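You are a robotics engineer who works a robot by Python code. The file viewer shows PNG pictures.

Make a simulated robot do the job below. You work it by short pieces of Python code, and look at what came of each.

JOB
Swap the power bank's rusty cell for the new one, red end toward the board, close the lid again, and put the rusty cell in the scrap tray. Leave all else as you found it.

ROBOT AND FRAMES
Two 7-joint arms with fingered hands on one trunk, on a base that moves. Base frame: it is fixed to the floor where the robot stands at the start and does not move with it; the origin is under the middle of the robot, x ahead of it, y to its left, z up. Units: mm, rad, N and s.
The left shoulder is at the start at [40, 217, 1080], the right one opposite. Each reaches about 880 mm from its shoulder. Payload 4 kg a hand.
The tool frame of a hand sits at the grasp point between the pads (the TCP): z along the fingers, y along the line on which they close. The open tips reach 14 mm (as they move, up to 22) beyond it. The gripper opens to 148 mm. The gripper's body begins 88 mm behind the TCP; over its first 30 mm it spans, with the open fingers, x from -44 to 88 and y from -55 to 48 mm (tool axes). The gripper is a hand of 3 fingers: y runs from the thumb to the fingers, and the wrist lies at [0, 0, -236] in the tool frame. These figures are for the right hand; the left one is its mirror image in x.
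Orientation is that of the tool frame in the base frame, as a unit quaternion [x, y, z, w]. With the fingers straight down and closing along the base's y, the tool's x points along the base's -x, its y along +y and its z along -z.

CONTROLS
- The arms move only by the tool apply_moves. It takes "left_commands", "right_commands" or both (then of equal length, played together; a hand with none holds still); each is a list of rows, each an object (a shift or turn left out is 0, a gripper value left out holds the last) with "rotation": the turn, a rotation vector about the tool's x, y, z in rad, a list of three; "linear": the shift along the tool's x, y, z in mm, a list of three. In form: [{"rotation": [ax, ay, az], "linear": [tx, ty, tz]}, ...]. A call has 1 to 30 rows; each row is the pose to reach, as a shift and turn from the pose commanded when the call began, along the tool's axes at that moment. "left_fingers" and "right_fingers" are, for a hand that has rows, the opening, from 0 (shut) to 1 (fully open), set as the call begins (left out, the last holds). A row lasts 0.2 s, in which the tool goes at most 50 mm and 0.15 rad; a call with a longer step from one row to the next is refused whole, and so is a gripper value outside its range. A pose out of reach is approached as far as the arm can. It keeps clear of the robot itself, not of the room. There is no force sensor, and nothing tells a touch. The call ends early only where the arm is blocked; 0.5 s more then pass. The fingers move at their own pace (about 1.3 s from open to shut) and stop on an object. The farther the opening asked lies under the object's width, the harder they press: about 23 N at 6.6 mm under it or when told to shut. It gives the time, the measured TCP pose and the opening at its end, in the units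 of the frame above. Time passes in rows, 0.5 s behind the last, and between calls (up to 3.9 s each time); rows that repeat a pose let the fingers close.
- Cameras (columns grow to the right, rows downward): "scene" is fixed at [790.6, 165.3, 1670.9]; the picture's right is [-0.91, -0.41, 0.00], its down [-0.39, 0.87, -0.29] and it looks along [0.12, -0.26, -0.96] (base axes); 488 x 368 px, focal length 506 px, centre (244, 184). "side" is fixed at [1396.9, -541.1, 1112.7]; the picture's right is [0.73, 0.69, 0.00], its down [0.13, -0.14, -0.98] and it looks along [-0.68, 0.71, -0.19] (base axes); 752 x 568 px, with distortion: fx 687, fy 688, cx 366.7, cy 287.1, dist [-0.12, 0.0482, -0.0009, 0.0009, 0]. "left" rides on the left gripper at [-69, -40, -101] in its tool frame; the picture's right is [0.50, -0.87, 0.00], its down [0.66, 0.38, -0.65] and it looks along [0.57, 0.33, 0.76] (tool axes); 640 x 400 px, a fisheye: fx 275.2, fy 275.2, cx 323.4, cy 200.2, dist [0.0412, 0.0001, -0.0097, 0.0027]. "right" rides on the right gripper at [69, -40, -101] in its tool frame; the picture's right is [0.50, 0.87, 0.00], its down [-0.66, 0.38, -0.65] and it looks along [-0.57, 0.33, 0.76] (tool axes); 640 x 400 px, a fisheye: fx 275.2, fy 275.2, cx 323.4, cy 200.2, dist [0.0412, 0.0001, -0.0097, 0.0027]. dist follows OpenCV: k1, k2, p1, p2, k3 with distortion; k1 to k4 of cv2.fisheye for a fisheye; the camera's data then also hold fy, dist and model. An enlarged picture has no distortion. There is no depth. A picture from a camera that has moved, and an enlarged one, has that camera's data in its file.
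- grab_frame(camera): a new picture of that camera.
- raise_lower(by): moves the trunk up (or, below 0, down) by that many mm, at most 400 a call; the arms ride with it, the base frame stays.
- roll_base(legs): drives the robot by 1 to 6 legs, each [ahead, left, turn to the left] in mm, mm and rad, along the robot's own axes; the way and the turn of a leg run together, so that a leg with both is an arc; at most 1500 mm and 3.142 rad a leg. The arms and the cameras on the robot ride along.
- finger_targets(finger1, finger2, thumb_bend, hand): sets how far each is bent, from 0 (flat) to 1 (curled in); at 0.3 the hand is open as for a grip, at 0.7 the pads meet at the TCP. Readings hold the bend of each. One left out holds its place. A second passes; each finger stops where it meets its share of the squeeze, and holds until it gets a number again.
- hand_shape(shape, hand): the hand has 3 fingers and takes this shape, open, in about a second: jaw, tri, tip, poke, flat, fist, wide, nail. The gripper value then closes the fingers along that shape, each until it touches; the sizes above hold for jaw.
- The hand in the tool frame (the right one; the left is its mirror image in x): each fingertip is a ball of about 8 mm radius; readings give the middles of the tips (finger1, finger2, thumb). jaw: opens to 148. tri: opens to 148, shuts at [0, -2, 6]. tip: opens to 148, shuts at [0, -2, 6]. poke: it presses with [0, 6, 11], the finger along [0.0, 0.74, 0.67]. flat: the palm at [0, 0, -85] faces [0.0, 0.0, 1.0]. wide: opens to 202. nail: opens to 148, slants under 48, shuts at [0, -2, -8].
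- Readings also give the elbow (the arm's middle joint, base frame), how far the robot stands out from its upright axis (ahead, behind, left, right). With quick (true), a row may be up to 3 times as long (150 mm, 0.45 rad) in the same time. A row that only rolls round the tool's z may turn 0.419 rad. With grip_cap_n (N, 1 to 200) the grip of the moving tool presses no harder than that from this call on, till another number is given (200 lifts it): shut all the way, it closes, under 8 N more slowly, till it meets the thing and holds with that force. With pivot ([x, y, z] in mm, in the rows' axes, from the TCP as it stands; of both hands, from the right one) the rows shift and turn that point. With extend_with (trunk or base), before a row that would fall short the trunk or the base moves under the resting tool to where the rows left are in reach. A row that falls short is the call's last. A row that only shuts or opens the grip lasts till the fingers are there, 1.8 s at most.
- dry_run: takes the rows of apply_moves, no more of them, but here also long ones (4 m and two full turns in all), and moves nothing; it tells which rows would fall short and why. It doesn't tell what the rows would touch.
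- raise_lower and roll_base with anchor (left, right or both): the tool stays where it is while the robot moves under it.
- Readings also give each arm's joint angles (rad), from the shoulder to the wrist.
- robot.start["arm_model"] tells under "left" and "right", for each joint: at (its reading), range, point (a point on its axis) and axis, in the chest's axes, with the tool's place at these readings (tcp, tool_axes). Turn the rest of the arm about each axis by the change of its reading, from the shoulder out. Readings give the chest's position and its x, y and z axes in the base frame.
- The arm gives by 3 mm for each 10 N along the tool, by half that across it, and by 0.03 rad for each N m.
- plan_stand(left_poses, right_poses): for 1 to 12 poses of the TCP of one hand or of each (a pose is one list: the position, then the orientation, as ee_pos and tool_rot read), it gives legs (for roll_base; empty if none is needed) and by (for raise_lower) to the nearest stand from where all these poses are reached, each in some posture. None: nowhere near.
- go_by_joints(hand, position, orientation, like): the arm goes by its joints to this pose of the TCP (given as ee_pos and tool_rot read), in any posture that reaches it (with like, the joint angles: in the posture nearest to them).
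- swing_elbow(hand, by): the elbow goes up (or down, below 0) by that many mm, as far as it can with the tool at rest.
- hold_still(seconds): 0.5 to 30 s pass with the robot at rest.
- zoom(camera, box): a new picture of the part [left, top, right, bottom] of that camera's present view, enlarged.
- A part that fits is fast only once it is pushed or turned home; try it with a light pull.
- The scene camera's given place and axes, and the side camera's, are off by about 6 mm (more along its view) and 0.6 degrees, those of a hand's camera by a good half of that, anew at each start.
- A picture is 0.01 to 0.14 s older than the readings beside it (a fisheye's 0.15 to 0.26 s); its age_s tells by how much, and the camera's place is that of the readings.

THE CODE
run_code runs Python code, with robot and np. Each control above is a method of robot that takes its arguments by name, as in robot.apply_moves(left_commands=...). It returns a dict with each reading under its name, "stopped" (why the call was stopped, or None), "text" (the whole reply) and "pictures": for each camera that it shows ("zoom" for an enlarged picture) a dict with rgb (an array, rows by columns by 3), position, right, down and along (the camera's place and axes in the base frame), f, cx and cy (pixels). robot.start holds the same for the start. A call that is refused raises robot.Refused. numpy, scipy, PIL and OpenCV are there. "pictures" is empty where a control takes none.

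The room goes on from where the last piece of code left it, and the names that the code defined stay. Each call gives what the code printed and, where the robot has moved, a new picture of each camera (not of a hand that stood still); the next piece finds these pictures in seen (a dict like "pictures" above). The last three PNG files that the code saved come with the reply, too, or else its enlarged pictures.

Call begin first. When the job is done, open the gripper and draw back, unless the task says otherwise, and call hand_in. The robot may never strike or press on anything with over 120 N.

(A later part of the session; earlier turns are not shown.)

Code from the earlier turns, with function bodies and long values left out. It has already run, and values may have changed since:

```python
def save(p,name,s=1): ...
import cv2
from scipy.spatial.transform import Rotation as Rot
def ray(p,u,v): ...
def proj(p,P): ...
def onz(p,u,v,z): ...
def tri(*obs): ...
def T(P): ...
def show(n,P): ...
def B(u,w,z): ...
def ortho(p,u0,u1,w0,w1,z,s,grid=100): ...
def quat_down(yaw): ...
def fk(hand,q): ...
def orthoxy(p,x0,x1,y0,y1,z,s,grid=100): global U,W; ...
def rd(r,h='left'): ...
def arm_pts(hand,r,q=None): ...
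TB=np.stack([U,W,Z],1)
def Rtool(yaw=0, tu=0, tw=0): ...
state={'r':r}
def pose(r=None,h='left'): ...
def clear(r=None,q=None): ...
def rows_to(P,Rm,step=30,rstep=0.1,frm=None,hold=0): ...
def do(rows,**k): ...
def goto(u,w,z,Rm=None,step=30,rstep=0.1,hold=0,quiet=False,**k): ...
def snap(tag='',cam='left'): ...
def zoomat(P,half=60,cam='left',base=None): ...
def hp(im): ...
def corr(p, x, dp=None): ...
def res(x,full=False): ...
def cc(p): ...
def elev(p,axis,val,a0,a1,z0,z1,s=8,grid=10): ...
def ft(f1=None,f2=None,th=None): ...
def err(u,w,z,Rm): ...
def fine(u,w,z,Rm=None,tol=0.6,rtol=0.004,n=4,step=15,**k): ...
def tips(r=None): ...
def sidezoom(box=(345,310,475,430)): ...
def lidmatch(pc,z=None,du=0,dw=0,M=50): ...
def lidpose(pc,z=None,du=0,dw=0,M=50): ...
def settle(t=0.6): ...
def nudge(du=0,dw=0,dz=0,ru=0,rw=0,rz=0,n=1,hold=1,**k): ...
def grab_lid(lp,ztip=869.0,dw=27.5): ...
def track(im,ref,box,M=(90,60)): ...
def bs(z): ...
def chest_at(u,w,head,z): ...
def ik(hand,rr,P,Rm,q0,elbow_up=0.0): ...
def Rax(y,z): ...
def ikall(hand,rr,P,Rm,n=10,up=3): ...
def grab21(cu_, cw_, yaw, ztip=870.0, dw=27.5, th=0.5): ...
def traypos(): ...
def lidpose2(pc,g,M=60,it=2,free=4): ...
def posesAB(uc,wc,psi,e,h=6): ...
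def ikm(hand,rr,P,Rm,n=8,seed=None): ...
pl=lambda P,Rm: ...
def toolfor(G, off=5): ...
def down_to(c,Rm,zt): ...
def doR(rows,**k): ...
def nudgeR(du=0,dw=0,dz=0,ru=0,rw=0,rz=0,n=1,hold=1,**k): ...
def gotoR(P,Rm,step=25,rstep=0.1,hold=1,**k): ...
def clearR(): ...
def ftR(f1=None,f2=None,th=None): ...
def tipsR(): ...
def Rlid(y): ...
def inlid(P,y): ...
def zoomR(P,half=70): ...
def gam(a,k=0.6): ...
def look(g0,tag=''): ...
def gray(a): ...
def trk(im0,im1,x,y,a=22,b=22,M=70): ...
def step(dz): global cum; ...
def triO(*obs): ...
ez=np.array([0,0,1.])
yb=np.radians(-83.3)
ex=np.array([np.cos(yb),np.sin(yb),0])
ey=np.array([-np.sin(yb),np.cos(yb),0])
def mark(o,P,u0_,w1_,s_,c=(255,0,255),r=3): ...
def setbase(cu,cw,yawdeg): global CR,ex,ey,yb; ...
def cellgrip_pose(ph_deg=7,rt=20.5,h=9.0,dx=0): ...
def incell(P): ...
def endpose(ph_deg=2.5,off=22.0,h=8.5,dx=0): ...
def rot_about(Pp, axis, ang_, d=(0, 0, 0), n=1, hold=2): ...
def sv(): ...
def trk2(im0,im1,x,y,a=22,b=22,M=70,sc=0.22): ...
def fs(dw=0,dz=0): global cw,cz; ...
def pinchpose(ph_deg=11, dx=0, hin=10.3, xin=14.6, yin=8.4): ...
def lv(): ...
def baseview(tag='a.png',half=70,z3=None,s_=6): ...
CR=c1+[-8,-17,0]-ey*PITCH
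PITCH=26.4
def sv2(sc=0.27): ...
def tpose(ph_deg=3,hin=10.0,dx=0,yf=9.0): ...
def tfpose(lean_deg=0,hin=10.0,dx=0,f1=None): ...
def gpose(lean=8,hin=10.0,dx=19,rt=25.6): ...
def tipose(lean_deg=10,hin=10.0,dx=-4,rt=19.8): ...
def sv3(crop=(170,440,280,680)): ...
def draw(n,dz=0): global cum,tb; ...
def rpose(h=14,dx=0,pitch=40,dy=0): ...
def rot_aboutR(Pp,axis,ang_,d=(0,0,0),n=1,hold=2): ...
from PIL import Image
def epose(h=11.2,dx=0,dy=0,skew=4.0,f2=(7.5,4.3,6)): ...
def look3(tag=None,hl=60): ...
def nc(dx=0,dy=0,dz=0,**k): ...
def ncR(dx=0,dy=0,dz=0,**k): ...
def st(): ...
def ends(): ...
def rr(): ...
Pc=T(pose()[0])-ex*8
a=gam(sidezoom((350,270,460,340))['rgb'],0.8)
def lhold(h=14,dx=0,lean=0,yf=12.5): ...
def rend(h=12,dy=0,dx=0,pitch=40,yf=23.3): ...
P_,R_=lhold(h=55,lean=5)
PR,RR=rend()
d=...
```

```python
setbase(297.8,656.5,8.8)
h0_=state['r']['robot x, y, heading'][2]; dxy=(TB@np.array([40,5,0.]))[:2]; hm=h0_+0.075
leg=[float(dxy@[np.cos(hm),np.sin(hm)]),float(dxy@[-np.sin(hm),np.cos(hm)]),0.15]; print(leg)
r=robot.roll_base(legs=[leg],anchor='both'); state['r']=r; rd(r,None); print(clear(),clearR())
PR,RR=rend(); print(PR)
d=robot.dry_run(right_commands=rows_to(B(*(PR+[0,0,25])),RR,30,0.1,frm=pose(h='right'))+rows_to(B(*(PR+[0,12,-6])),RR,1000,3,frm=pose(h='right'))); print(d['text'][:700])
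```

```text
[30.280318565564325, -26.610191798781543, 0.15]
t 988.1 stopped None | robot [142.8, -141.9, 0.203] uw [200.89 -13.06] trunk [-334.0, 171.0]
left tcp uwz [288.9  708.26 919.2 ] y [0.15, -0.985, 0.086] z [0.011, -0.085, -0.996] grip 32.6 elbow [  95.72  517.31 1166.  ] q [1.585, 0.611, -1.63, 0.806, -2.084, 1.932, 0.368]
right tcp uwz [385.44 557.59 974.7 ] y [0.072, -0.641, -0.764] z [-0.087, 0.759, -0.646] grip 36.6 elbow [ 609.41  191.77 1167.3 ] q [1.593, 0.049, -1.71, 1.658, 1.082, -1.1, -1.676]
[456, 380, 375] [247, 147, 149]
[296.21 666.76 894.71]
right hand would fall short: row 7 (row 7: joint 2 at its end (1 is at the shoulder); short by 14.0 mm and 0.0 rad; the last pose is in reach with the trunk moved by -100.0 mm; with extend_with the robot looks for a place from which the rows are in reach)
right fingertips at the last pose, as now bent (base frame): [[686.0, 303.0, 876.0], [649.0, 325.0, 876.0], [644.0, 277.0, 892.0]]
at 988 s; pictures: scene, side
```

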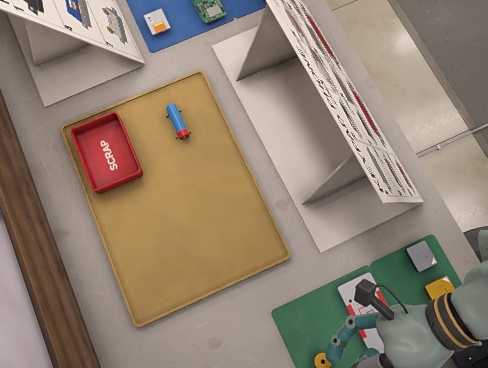

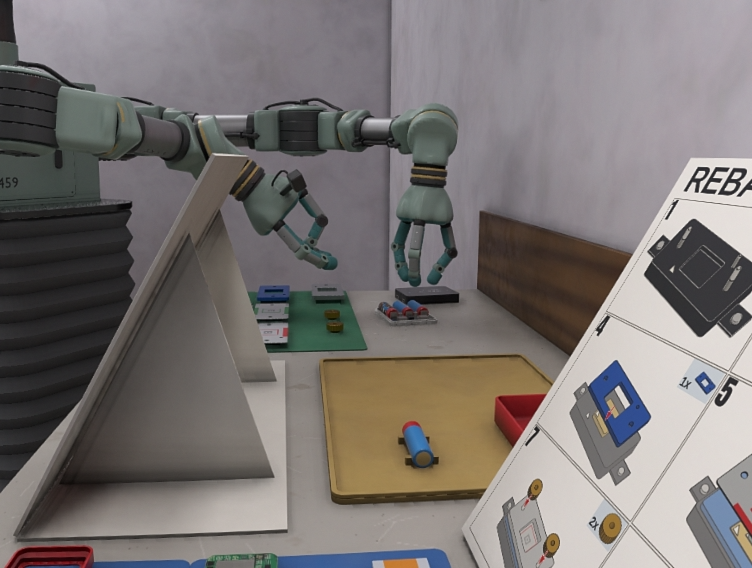

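```python
h0_=state['r']['robot x, y, heading'][2]; dxy=(TB@np.array([0,8,0.]))[:2]; hm=h0_+0.05
leg=[float(dxy@[np.cos(hm),np.sin(hm)]),float(dxy@[-np.sin(hm),np.cos(hm)]),0.10]; print(leg)
r=robot.roll_base(legs=[leg],anchor='both'); state['r']=r; rd(r,None); print(clear(),clearR())
for dw in (0,12,25):
    d=robot.dry_run(right_commands=rows_to(B(*(PR+[0,dw,-6])),RR,12,0.1,frm=pose(h='right'))); print(dw,d['text'][:200])
P_,R_=lhold(h=8,lean=5); d=robot.dry_run(left_commands=rows_to(B(*(P_+[0,10,0])),R_,12,0.1)); print(d['text'][:200])
```

```text
[6.600579196207544, 4.520216175648257, 0.1]
t 990.0 stopped None | robot [151.7, -133.6, 0.313] uw [202.14  -0.95] trunk [-334.0, 171.0]
left tcp uwz [286.27 705.04 923.  ] y [0.156, -0.984, 0.085] z [0.007, -0.085, -0.996] grip 32.6 elbow [ 118.47  500.66 1163.4 ] q [1.576, 0.396, -1.653, 0.574, -2.065, 1.941, 0.244]
right tcp uwz [383.25 556.61 975.6 ] y [0.077, -0.638, -0.766] z [-0.086, 0.761, -0.643] grip 36.6 elbow [ 618.4   214.48 1171.4 ] q [1.599, 0.162, -1.724, 1.756, 1.066, -1.168, -1.58]
[427, 372, 372] [234, 144, 150]
0 every row is in reach
right fingertips at the last pose, as now bent (base frame): [[678.0, 295.0, 875.0], [641.0, 318.0, 874.0], [635.0, 269.0, 890.0]]
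12 every row is in reach
right fingertips at the last pose, as now bent (base frame): [[686.0, 304.0, 874.0], [649.0, 327.0, 874.0], [643.0, 278.0, 890.0]]
25 every row is in reach
right fingertips at the last pose, as now bent (base frame): [[694.0, 314.0, 874.0], [658.0, 337.0, 874.0], [652.0, 288.0, 890.0]]
left hand would fall short: row 5 (row 5: the arm is stretched; short by 6.0 mm and 0.0 rad; the last pose is in reach with the trunk moved by -50.0 mm; with extend_with the robot looks for a place fr
at 990 s; pictures: scene, left, side
```

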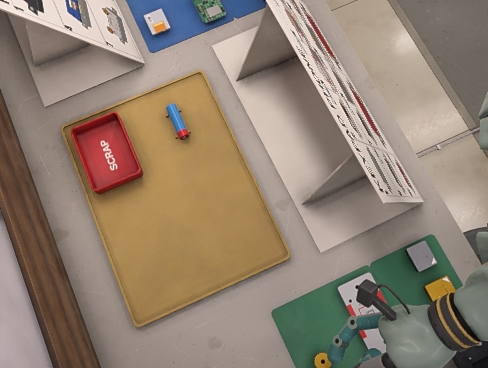

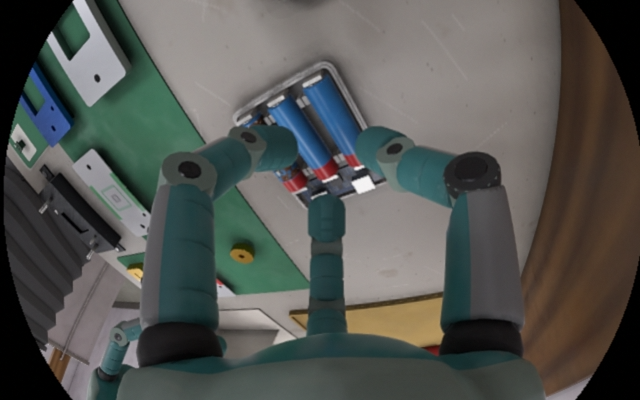

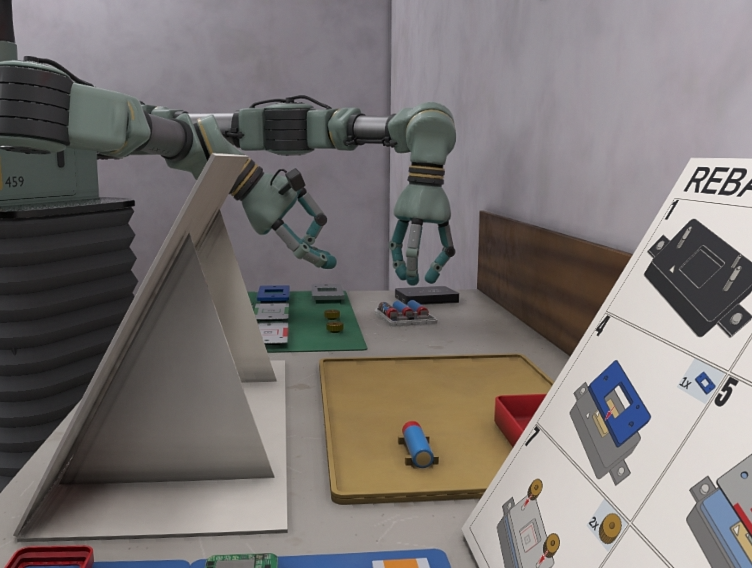

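```python
r=robot.raise_lower(by=-30,anchor='both'); state['r']=r; rd(r,None); print(clear(),clearR())
P_,R_=lhold(h=32,lean=0)
goto(*P_,R_,step=10,hold=3); st()
z3=baseview(half=100)
zr=zoomR(B(*(CR+ey*20+ez*10)),50); Image.fromarray(gam(zr['rgb'],0.8)).save('b.png')
SB=(362,270,452,338)
Image.fromarray(gam(sidezoom(SB)['rgb'],0.8)).save('c.png')
```

```text
t 991.3 stopped None | robot [151.9, -133.8, 0.311] uw [202.42  -0.97] trunk [-304.0, 201.0]
left tcp uwz [286.5  705.23 923.5 ] y [0.155, -0.984, 0.085] z [0.007, -0.085, -0.996] grip 32.6 elbow [ 120.17  499.63 1149.9 ] q [1.627, 0.394, -1.669, 0.571, -2.073, 2.0, 0.213]
right tcp uwz [383.28 556.11 976.  ] y [0.077, -0.638, -0.766] z [-0.086, 0.761, -0.643] grip 36.6 elbow [ 621.75  214.75 1162.2 ] q [1.658, 0.166, -1.705, 1.765, 1.143, -1.178, -1.593]
[426, 371, 372] [233, 144, 151]
t 993.7 stopped None | robot [151.9, -133.8, 0.311] uw [202.42  -0.97] trunk [-304.0, 201.0]
left tcp uwz [289.14 710.72 895.2 ] y [0.155, -0.988, 0.002] z [0.001, -0.002, -1.0] grip 32.6 elbow [ 103.05  502.07 1138.9 ] q [1.581, 0.454, -1.632, 0.738, -2.11, 1.869, 0.389]
clear [447, 364, 364]
   [0.61, 0.61, 0.62] [[-21.3, 12.0, 6.0], [20.3, 12.0, 6.0], [0.2, -24.2, 5.9]] [[-21.5, 42.8, 28.2], [20.1, 42.9, 28.2], [-0.1, 79.1, 28.3]] tcp [-0.3, 54.9, 34.2]
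at 994 s; pictures: scene, left, side, a.png, b.png, c.png
```

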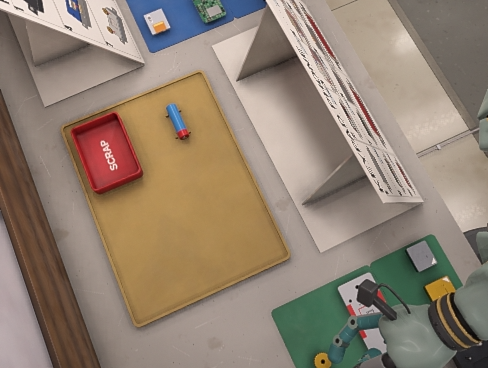

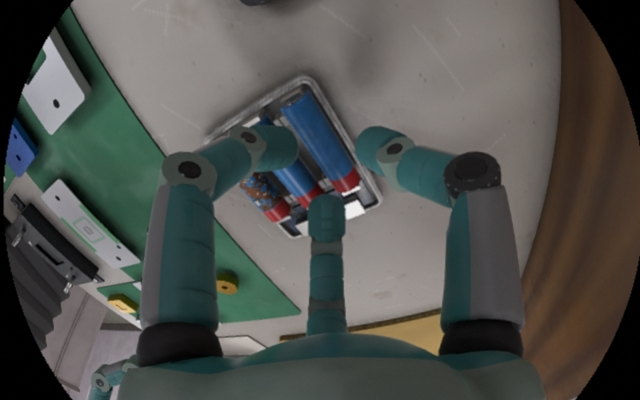

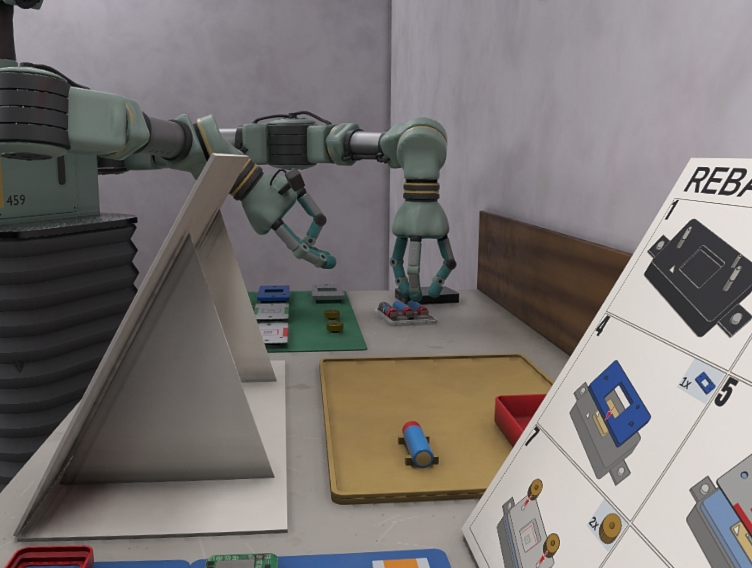

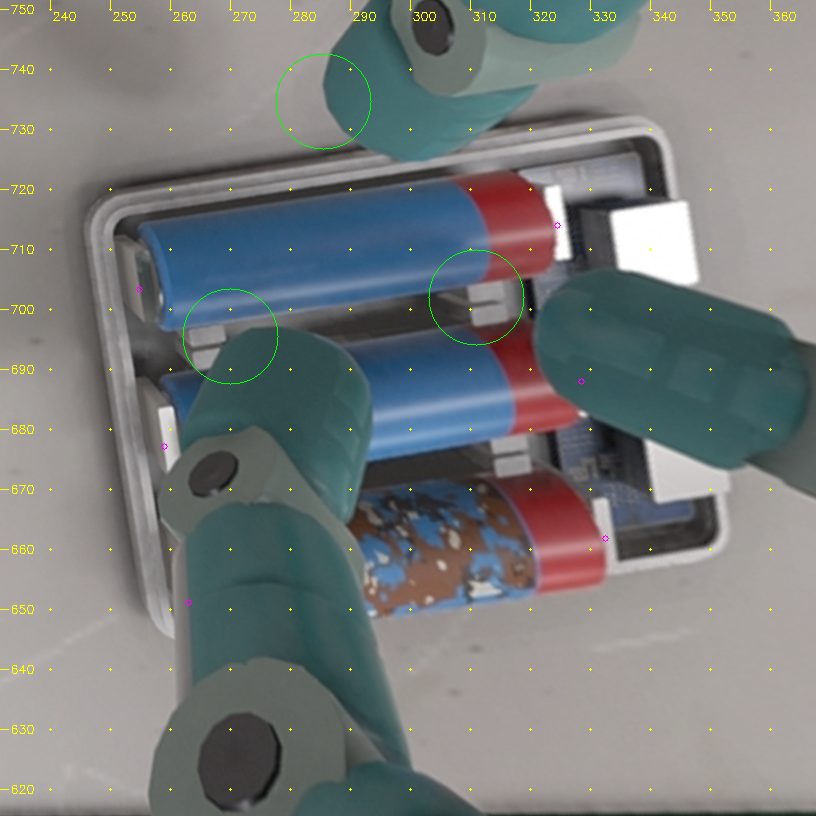

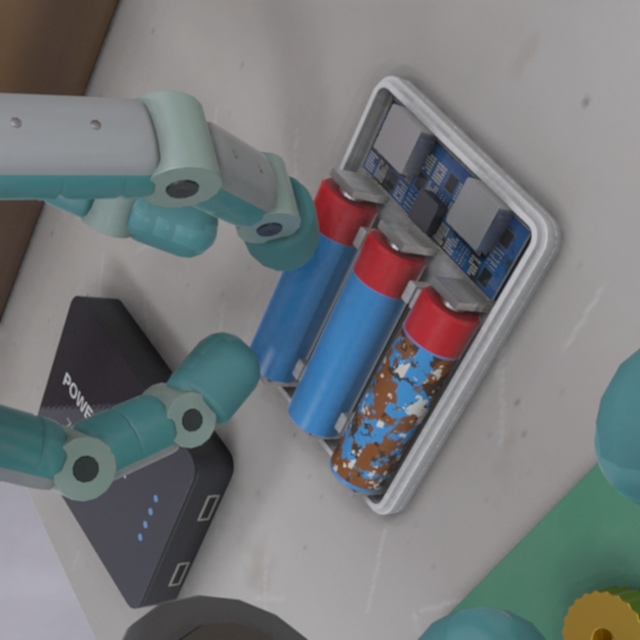

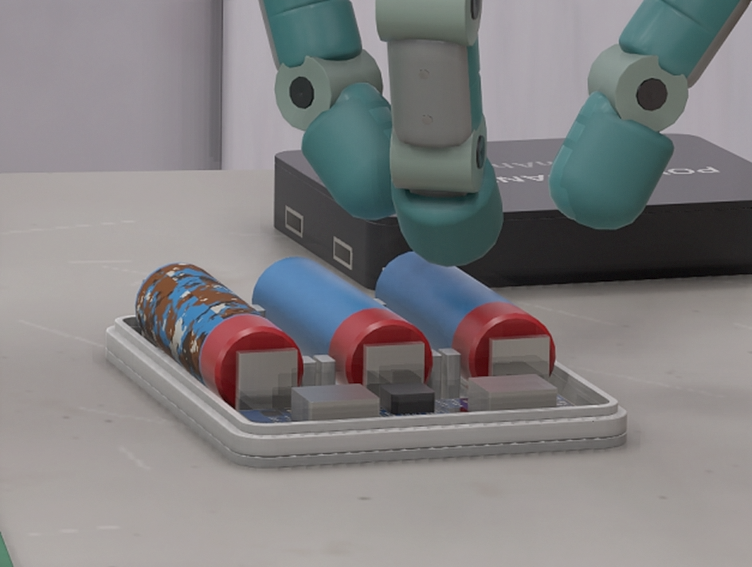

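```python
ftR(0.465,0.465,1.0)
def stR():
    r=state['r']; print('  R',r['right_bend'][:2],r['right_fingertips'][:2],incell(tipsR())[:2].tolist(),'tcp',incell(T(r['right_ee_pos']))[0].tolist(),r['stopped'])
PR,RR=rend(h=40,dy=-35); gotoR(B(*PR),RR,step=20,hold=1); stR()
PR,RR=rend(h=28,dy=-2); gotoR(B(*PR),RR,step=10,hold=3); stR()
def lookR():
    zs=sidezoom((355,262,455,337)); a=zoomR(B(*(CR+ex*36+ez*8)),34); b=zoomR(B(*(CR-ex*36+ez*8)),34)
    c=cc(zoomat(B(*(CR-ex*36+ez*8)),34)); d=cc(zoomat(B(*(CR+ex*36+ez*8)),34))
    Image.fromarray(gam(zs['rgb'],0.8)).save('a.png')
    Image.fromarray(np.vstack([np.hstack([cv2.resize(gam(q['rgb'],0.75),(420,420)) for q in p]) for p in ((b,a),(c,d))])).save('b.png')
lookR()
```

```text
R [0.46, 0.46, 1.0] [[44.6, 25.4, 6.1], [-45.7, 25.6, 6.3], [-1.1, 27.1, -38.3]] None
t 997.9 stopped None | robot [151.9, -133.8, 0.311] uw [202.42  -0.97] trunk [-304.0, 201.0]
right tcp uwz [302.39 629.52 923.5 ] y [0.096, -0.64, -0.762] z [-0.115, 0.753, -0.648] grip 48.1 elbow [ 526.91  265.51 1115.9 ] q [1.538, -0.134, -1.731, 1.326, 1.087, -1.021, -1.759]
clearR [167, 134, 219]
  R [0.46, 0.46] [[44.6, 25.4, 6.1], [-45.7, 25.6, 6.3]] [[44.9, -39.3, 39.2], [-45.4, -39.0, 39.0]] tcp [0.4, -27.4, 62.5] None
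t 999.3 stopped None | robot [151.9, -133.8, 0.311] uw [202.42  -0.97] trunk [-304.0, 201.0]
right tcp uwz [296.22 666.87 910.4 ] y [0.097, -0.632, -0.769] z [-0.124, 0.759, -0.639] grip 48.1 elbow [ 492.19  273.97 1104.4 ] q [1.499, -0.225, -1.735, 1.093, 1.114, -0.894, -1.93]
clearR [159, 136, 230]
  R [0.46, 0.46] [[44.6, 25.4, 6.1], [-45.7, 25.6, 6.3]] [[44.5, -0.9, 25.7], [-45.7, -1.2, 25.9]] tcp [0.0, 10.5, 49.4] None
at 999 s; pictures: scene, right, side, a.png, b.png
```

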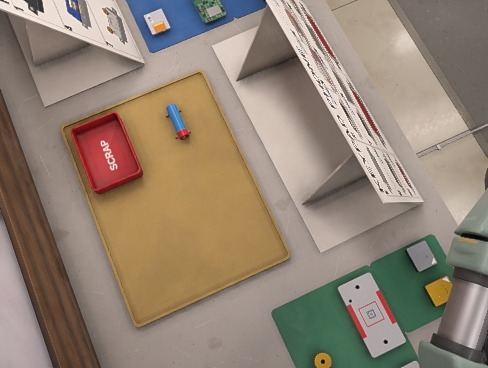

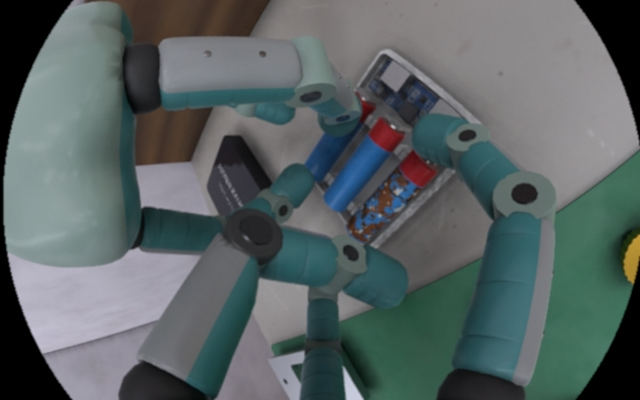

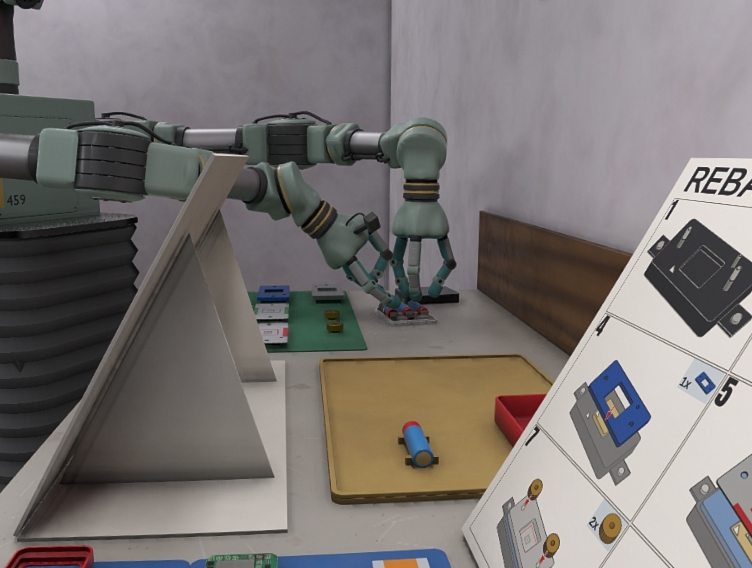

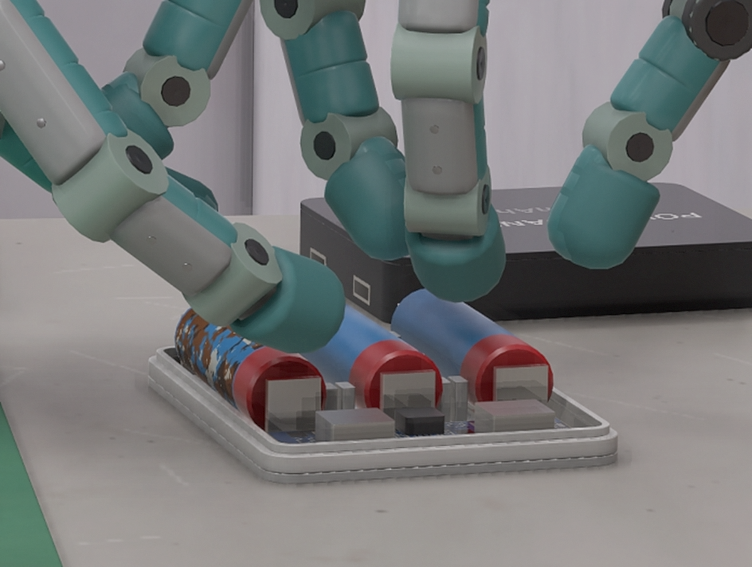

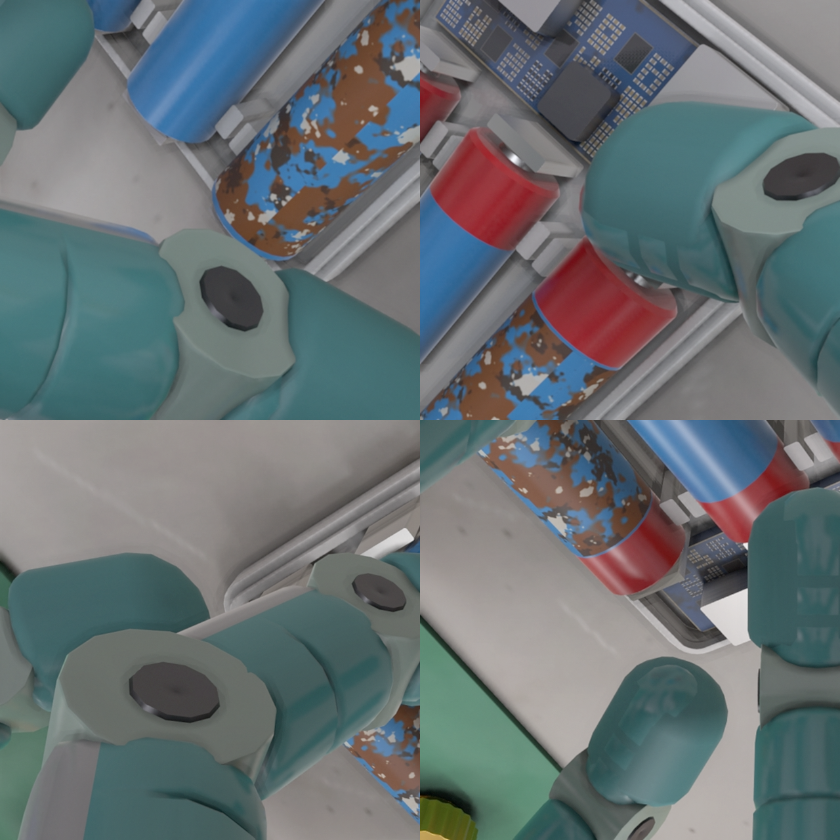

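```python
SB=(355,262,455,337)
def sz(crop=(230,500,120,650)): return gam(sidezoom(SB)['rgb'],0.8)[crop[0]:crop[1],crop[2]:crop[3]]
nc(0,-2,-11,n=2,hold=2); st()
ims=[]
for i in range(4):
    nc(0,0,-2.2,hold=1); st(); ims.append(sz())
settle(0.5); st(); settle(0.5); st()
Image.fromarray(np.vstack([np.hstack(ims[:2]),np.hstack(ims[2:])])).save('a.png')
```

```text
[0.61, 0.61, 0.62] [[-21.3, 12.0, 6.0], [20.3, 12.0, 6.0], [0.2, -24.2, 5.9]] [[-20.6, 41.1, 17.1], [21.0, 41.2, 17.0], [0.9, 77.4, 17.0]] tcp [0.7, 53.2, 23.0]
   [0.61, 0.61, 0.62] [[-21.3, 12.0, 6.0], [20.3, 12.0, 6.0], [0.2, -24.2, 5.9]] [[-22.6, 40.0, 14.3], [19.0, 40.1, 14.2], [-1.2, 76.3, 14.2]] tcp [-1.3, 52.1, 20.2]
   [0.61, 0.61, 0.62] [[-21.3, 12.0, 6.0], [20.3, 13.8, 5.7], [0.2, -24.2, 5.9]] [[-21.4, 41.4, 13.4], [20.2, 39.7, 13.7], [-0.0, 77.6, 13.5]] tcp [-0.2, 53.4, 19.4]
   [0.61, 0.61, 0.62] [[-20.6, 13.8, 6.0], [20.3, 13.8, 5.7], [0.2, -24.2, 5.9]] [[-20.6, 38.9, 12.2], [20.3, 39.0, 12.6], [0.1, 76.9, 12.2]] tcp [-0.1, 52.8, 18.2]
   [0.61, 0.61, 0.62] [[-20.6, 13.8, 6.0], [21.2, 12.6, 5.3], [0.2, -24.2, 5.9]] [[-21.2, 38.8, 11.2], [20.6, 40.1, 12.0], [-0.5, 76.8, 11.2]] tcp [-0.6, 52.7, 17.2]
   [0.61, 0.61, 0.62] [[-20.6, 13.8, 6.0], [21.2, 12.6, 5.3], [0.2, -24.2, 5.9]] [[-21.3, 38.8, 11.1], [20.5, 40.1, 11.9], [-0.6, 76.9, 11.1]] tcp [-0.8, 52.7, 17.1]
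   [0.61, 0.62, 0.62] [[-21.6, 11.3, 5.5], [20.4, 11.0, 6.0], [0.2, -24.2, 5.9]] [[-22.0, 40.8, 11.9], [20.0, 41.2, 11.6], [-0.3, 76.4, 11.3]] tcp [-0.4, 52.2, 17.4]
at 1004 s; pictures: scene, left, side, a.png
```

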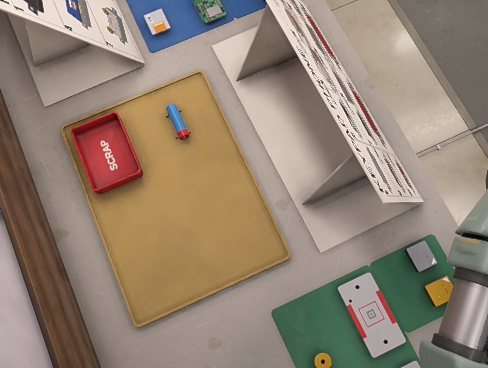

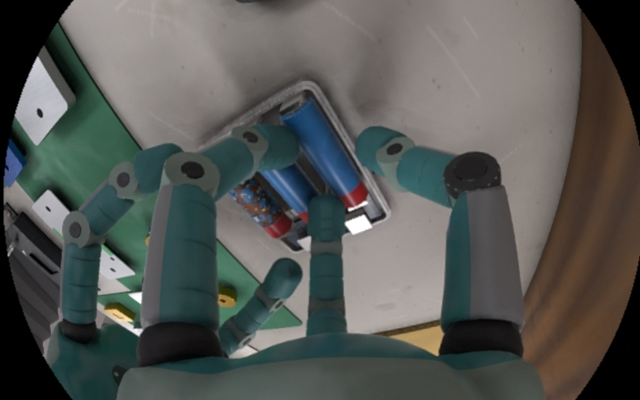

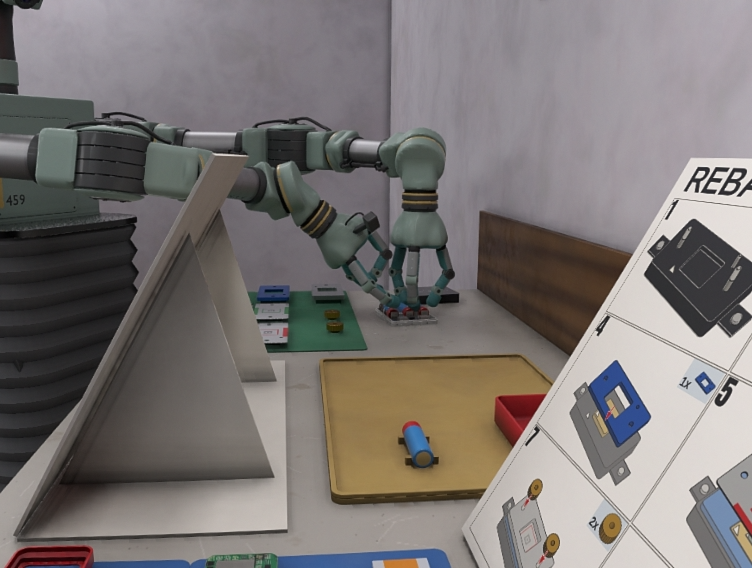

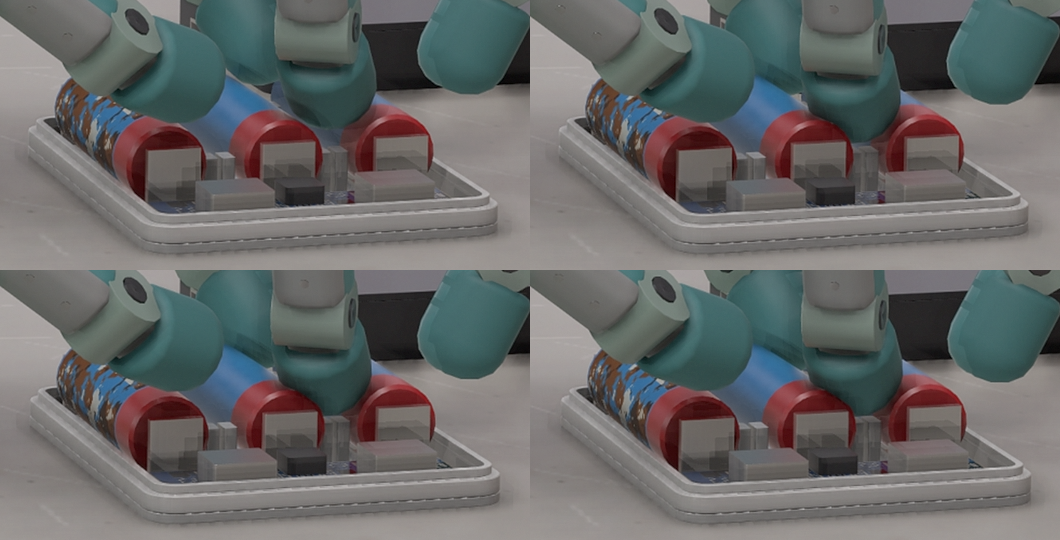

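```python
nc(0,0,-2,hold=1); st()
ncR(0.5,0.5,-9,n=2,hold=2); stR()
ftR(0.48,0.48,None); stR()
ims=[]
for i in range(2):
    ncR(0,0,-2,hold=1); stR(); ims.append(sz())
lookR()
Image.fromarray(np.hstack(ims)).save('c.png')
```

```text
[0.61, 0.62, 0.62] [[-21.6, 11.3, 5.5], [21.8, 12.3, 5.8], [0.2, -24.2, 5.9]] [[-22.2, 40.9, 11.7], [21.2, 40.0, 11.6], [-0.5, 76.5, 11.1]] tcp [-0.6, 52.3, 17.2]
  R [0.46, 0.46] [[44.6, 25.4, 6.1], [-45.7, 25.6, 6.3]] [[46.0, -0.7, 16.6], [-44.3, -1.1, 16.6]] tcp [1.4, 10.6, 40.2] None
R [0.48, 0.48, 1.0] [[43.2, 25.1, 6.4], [-42.4, 25.4, 5.8], [-0.5, 27.1, -38.8]] None
  R [0.48, 0.48] [[43.2, 25.1, 6.4], [-42.4, 25.4, 5.8]] [[44.5, -0.3, 16.6], [-41.1, -1.4, 17.0]] tcp [1.3, 10.6, 40.1] None
  R [0.48, 0.48] [[43.2, 25.1, 6.4], [-42.4, 25.4, 5.8]] [[43.8, -0.7, 14.9], [-41.8, -1.8, 15.3]] tcp [0.6, 10.1, 38.4] None
  R [0.48, 0.48] [[43.2, 25.1, 6.4], [-42.4, 25.4, 5.8]] [[44.0, 0.5, 13.7], [-41.6, -0.7, 14.1]] tcp [0.8, 11.3, 37.2] None
at 1010 s; pictures: scene, right, side, a.png, b.png, c.png
```

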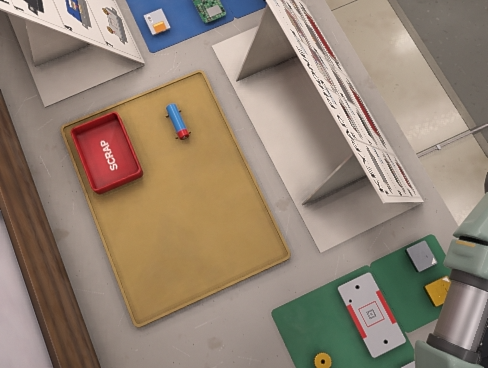

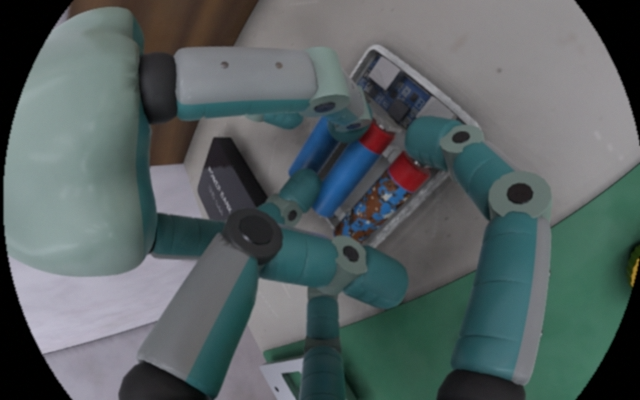

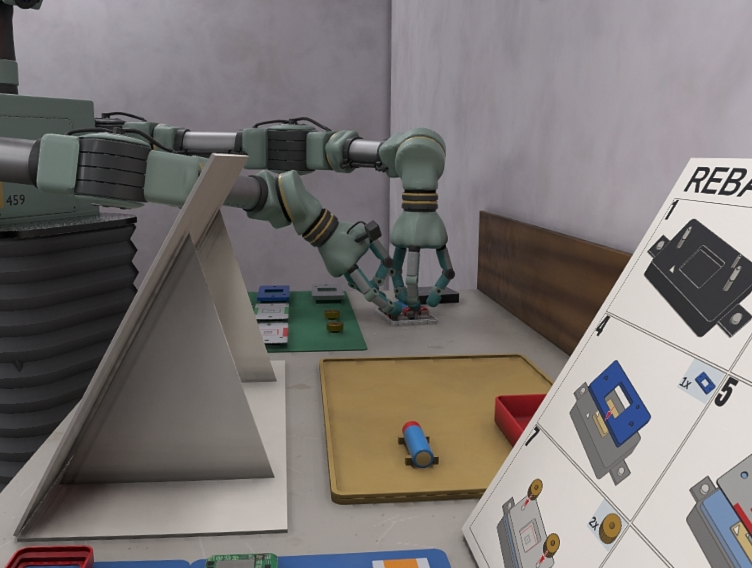

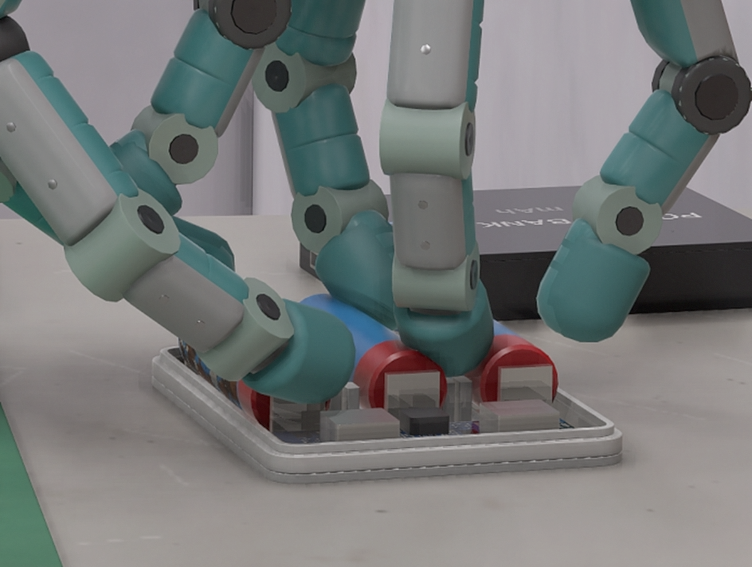

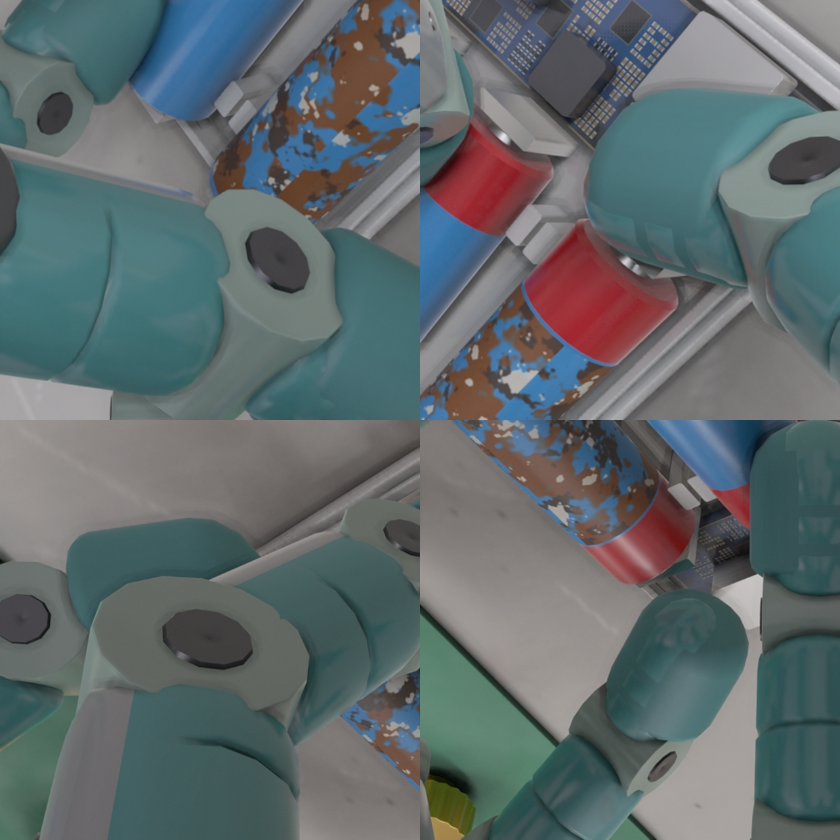

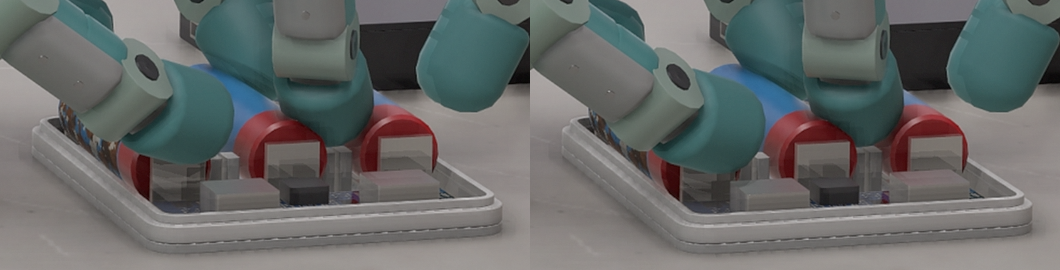

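```python
ncR(-0.7,-1.3,1.0,hold=1); stR()
def v3():
    a=zoomR(B(*(CR+ex*36+ez*8)),30); d=cc(zoomat(B(*(CR+ex*36+ez*8)),24)); s_=gam(sidezoom(SB)['rgb'],0.8)[200:500,100:480]
    return np.hstack([s_,cv2.resize(gam(a['rgb'],0.75),(300,300)),cv2.resize(gam(d['rgb'],0.7),(300,300))])
ims=[v3()]
for b in (0.495,0.508):
    r=robot.finger_targets(hand='right',finger1=b,finger2=b); state['r']=r; stR(); ims.append(v3())
Image.fromarray(np.vstack(ims)).save('a.png')
```

```text
R [0.48, 0.48] [[43.2, 25.1, 6.4], [-42.4, 25.4, 5.8]] [[42.2, -0.8, 14.2], [-43.4, -1.9, 14.6]] tcp [-1.0, 10.1, 37.7] None
  R [0.49, 0.49] [[40.7, 24.3, 6.5], [-40.7, 23.9, 6.4]] [[39.8, -0.2, 14.6], [-41.6, -0.4, 15.2]] tcp [-0.9, 10.1, 37.6] None
  R [0.5, 0.5] [[39.0, 23.3, 6.2], [-38.1, 23.3, 6.2]] [[38.0, 0.2, 15.7], [-39.1, -0.2, 15.9]] tcp [-1.0, 10.1, 37.7] None
at 1013 s; pictures: scene, side, a.png
```

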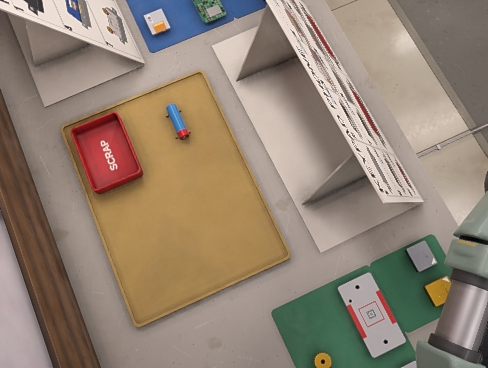

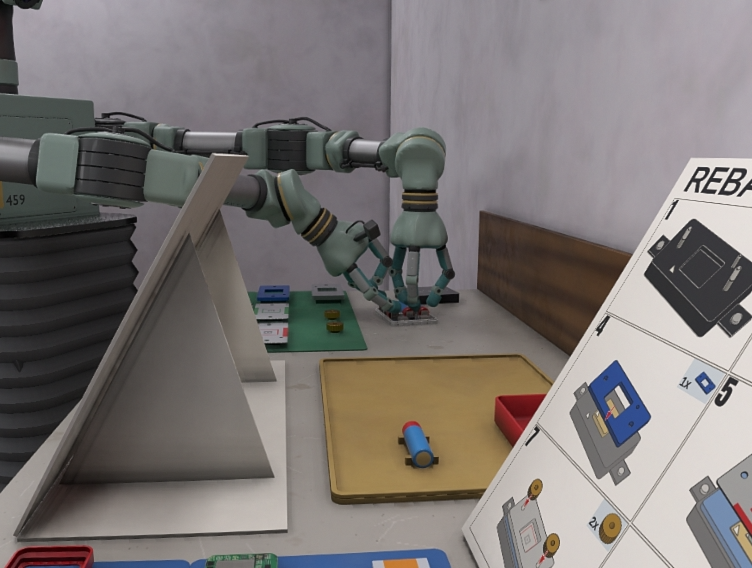

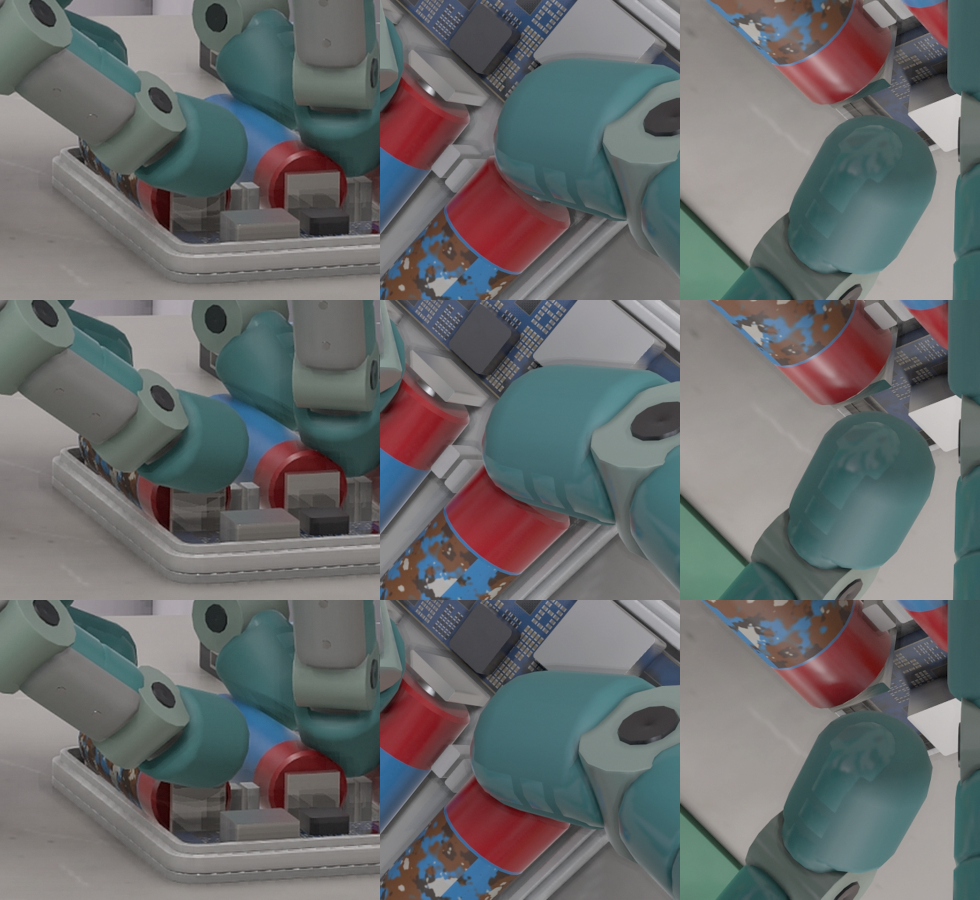

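```python
ims=[]; b=0.508
for i in range(3):
    ncR(0,-1.5,-2.2,hold=0)
    b+=0.011
    r=robot.finger_targets(hand='right',finger1=b,finger2=b); state['r']=r; print(round(b,3)); stR(); ims.append(v3())
Image.fromarray(np.vstack(ims)).save('a.png'); st()
```

```text
0.519
  R [0.51, 0.51] [[37.2, 21.0, 6.5], [-37.2, 22.4, 6.1]] [[37.0, -0.9, 15.3], [-37.4, -2.5, 14.7]] tcp [-0.2, 7.3, 35.7] None
0.53
  R [0.52, 0.53] [[36.0, 21.1, 4.9], [-33.7, 20.8, 4.4]] [[35.4, -1.6, 16.0], [-34.2, -2.4, 16.4]] tcp [-0.7, 7.7, 35.3] None
0.541
  R [0.53, 0.53] [[34.3, 17.4, 8.1], [-35.1, 17.8, 7.9]] [[34.1, -0.3, 15.0], [-35.3, -1.0, 15.1]] tcp [-0.1, 4.4, 33.7] None
   [0.61, 0.61, 0.62] [[-21.6, 11.9, 6.0], [21.4, 12.1, 5.6], [0.2, -24.2, 5.9]] [[-22.6, 40.5, 13.0], [20.4, 40.5, 13.7], [-1.0, 76.7, 13.1]] tcp [-1.1, 52.5, 19.1]
at 1019 s; pictures: scene, right, side, a.png
```

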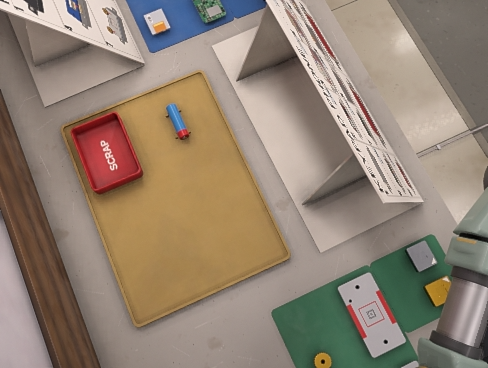

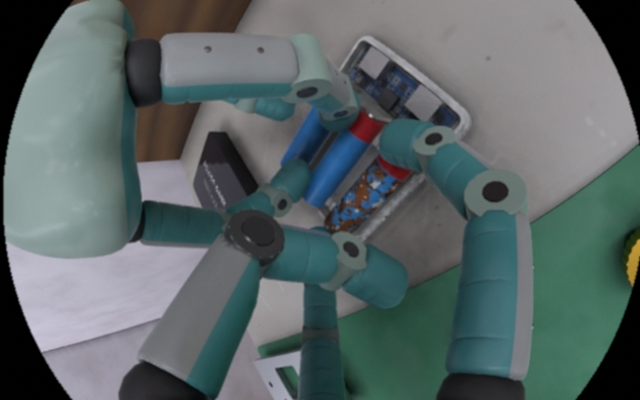

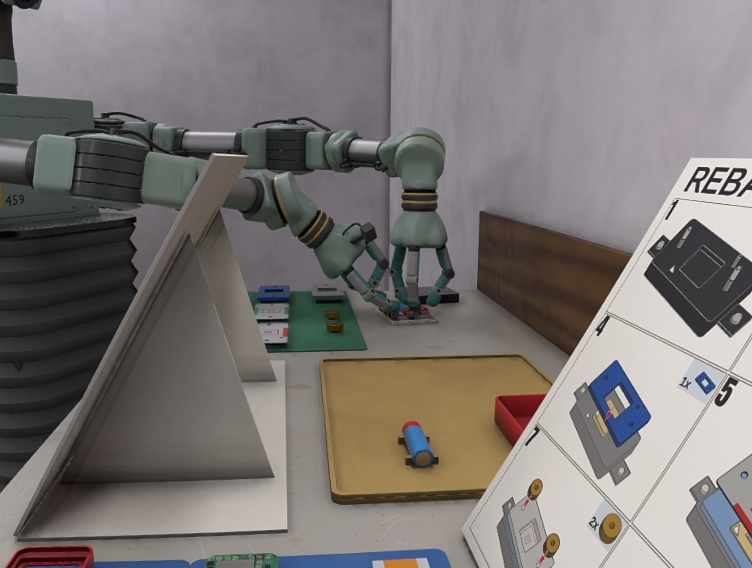

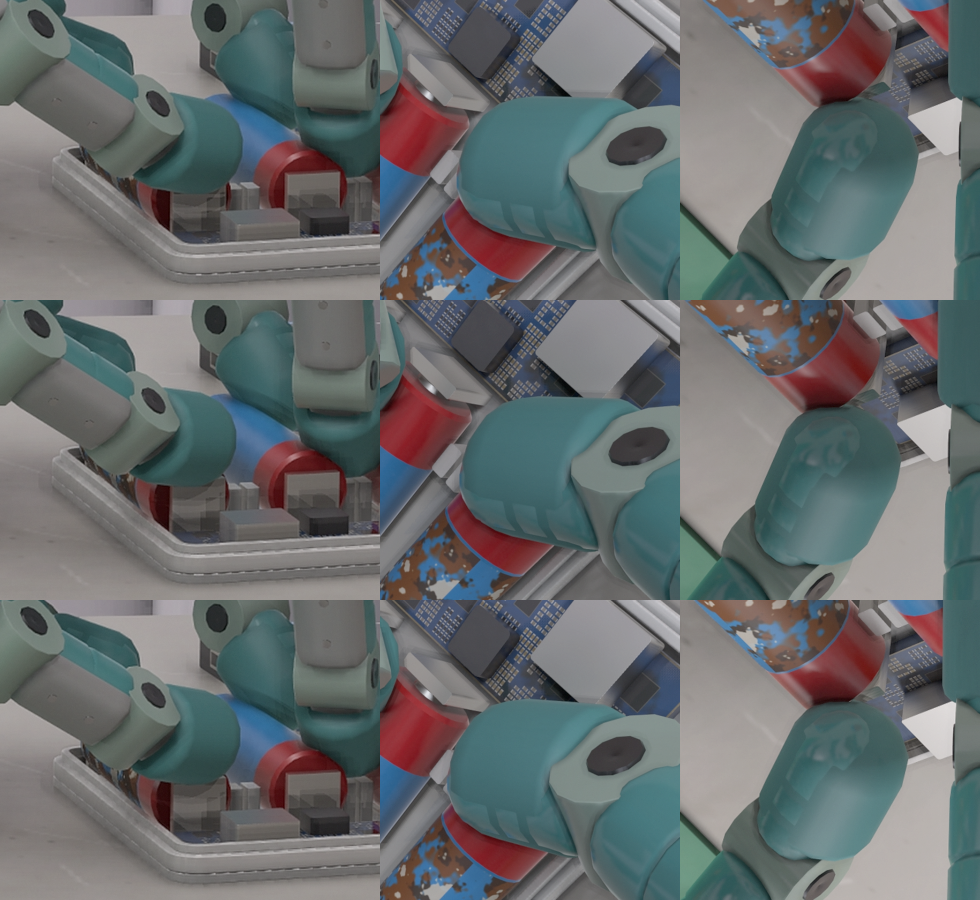

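```python
ims=[]
ncR(0,-1.5,-1.5,hold=0); b+=0.012
r=robot.finger_targets(hand='right',finger1=b,finger2=b); state['r']=r; print(round(b,3)); stR(); ims.append(v3())
for i in range(3):
    ncR(0,0,2.5,hold=1); stR(); ims.append(v3())
Image.fromarray(np.vstack(ims)).save('a.png'); st()
```

```text
0.553
  R [0.53, 0.52] [[33.6, 19.5, 7.7], [-34.4, 20.1, 7.2]] [[32.8, -2.6, 16.1], [-35.2, -3.6, 16.1]] tcp [-0.8, 3.7, 36.1] None
  R [0.52, 0.52] [[34.4, 20.5, 9.0], [-33.9, 20.6, 7.9]] [[34.1, -0.5, 14.9], [-34.2, -1.7, 15.6]] tcp [-0.3, 5.4, 36.5] None
  R [0.52, 0.52] [[34.4, 20.5, 9.0], [-33.9, 20.6, 7.9]] [[35.2, -1.2, 16.5], [-33.1, -2.4, 17.2]] tcp [0.8, 4.7, 38.1] None
  R [0.52, 0.51] [[33.3, 22.3, 8.6], [-34.4, 22.8, 8.6]] [[33.5, -1.9, 16.0], [-34.2, -2.4, 15.8]] tcp [0.3, 5.6, 38.8] None
   [0.61, 0.61, 0.62] [[-20.8, 12.4, 7.0], [21.1, 12.2, 6.3], [0.2, -24.2, 5.9]] [[-21.6, 39.9, 11.0], [20.3, 40.2, 11.9], [-0.7, 76.5, 11.9]] tcp [-0.9, 52.4, 18.0]
at 1024 s; pictures: scene, right, side, a.png
```

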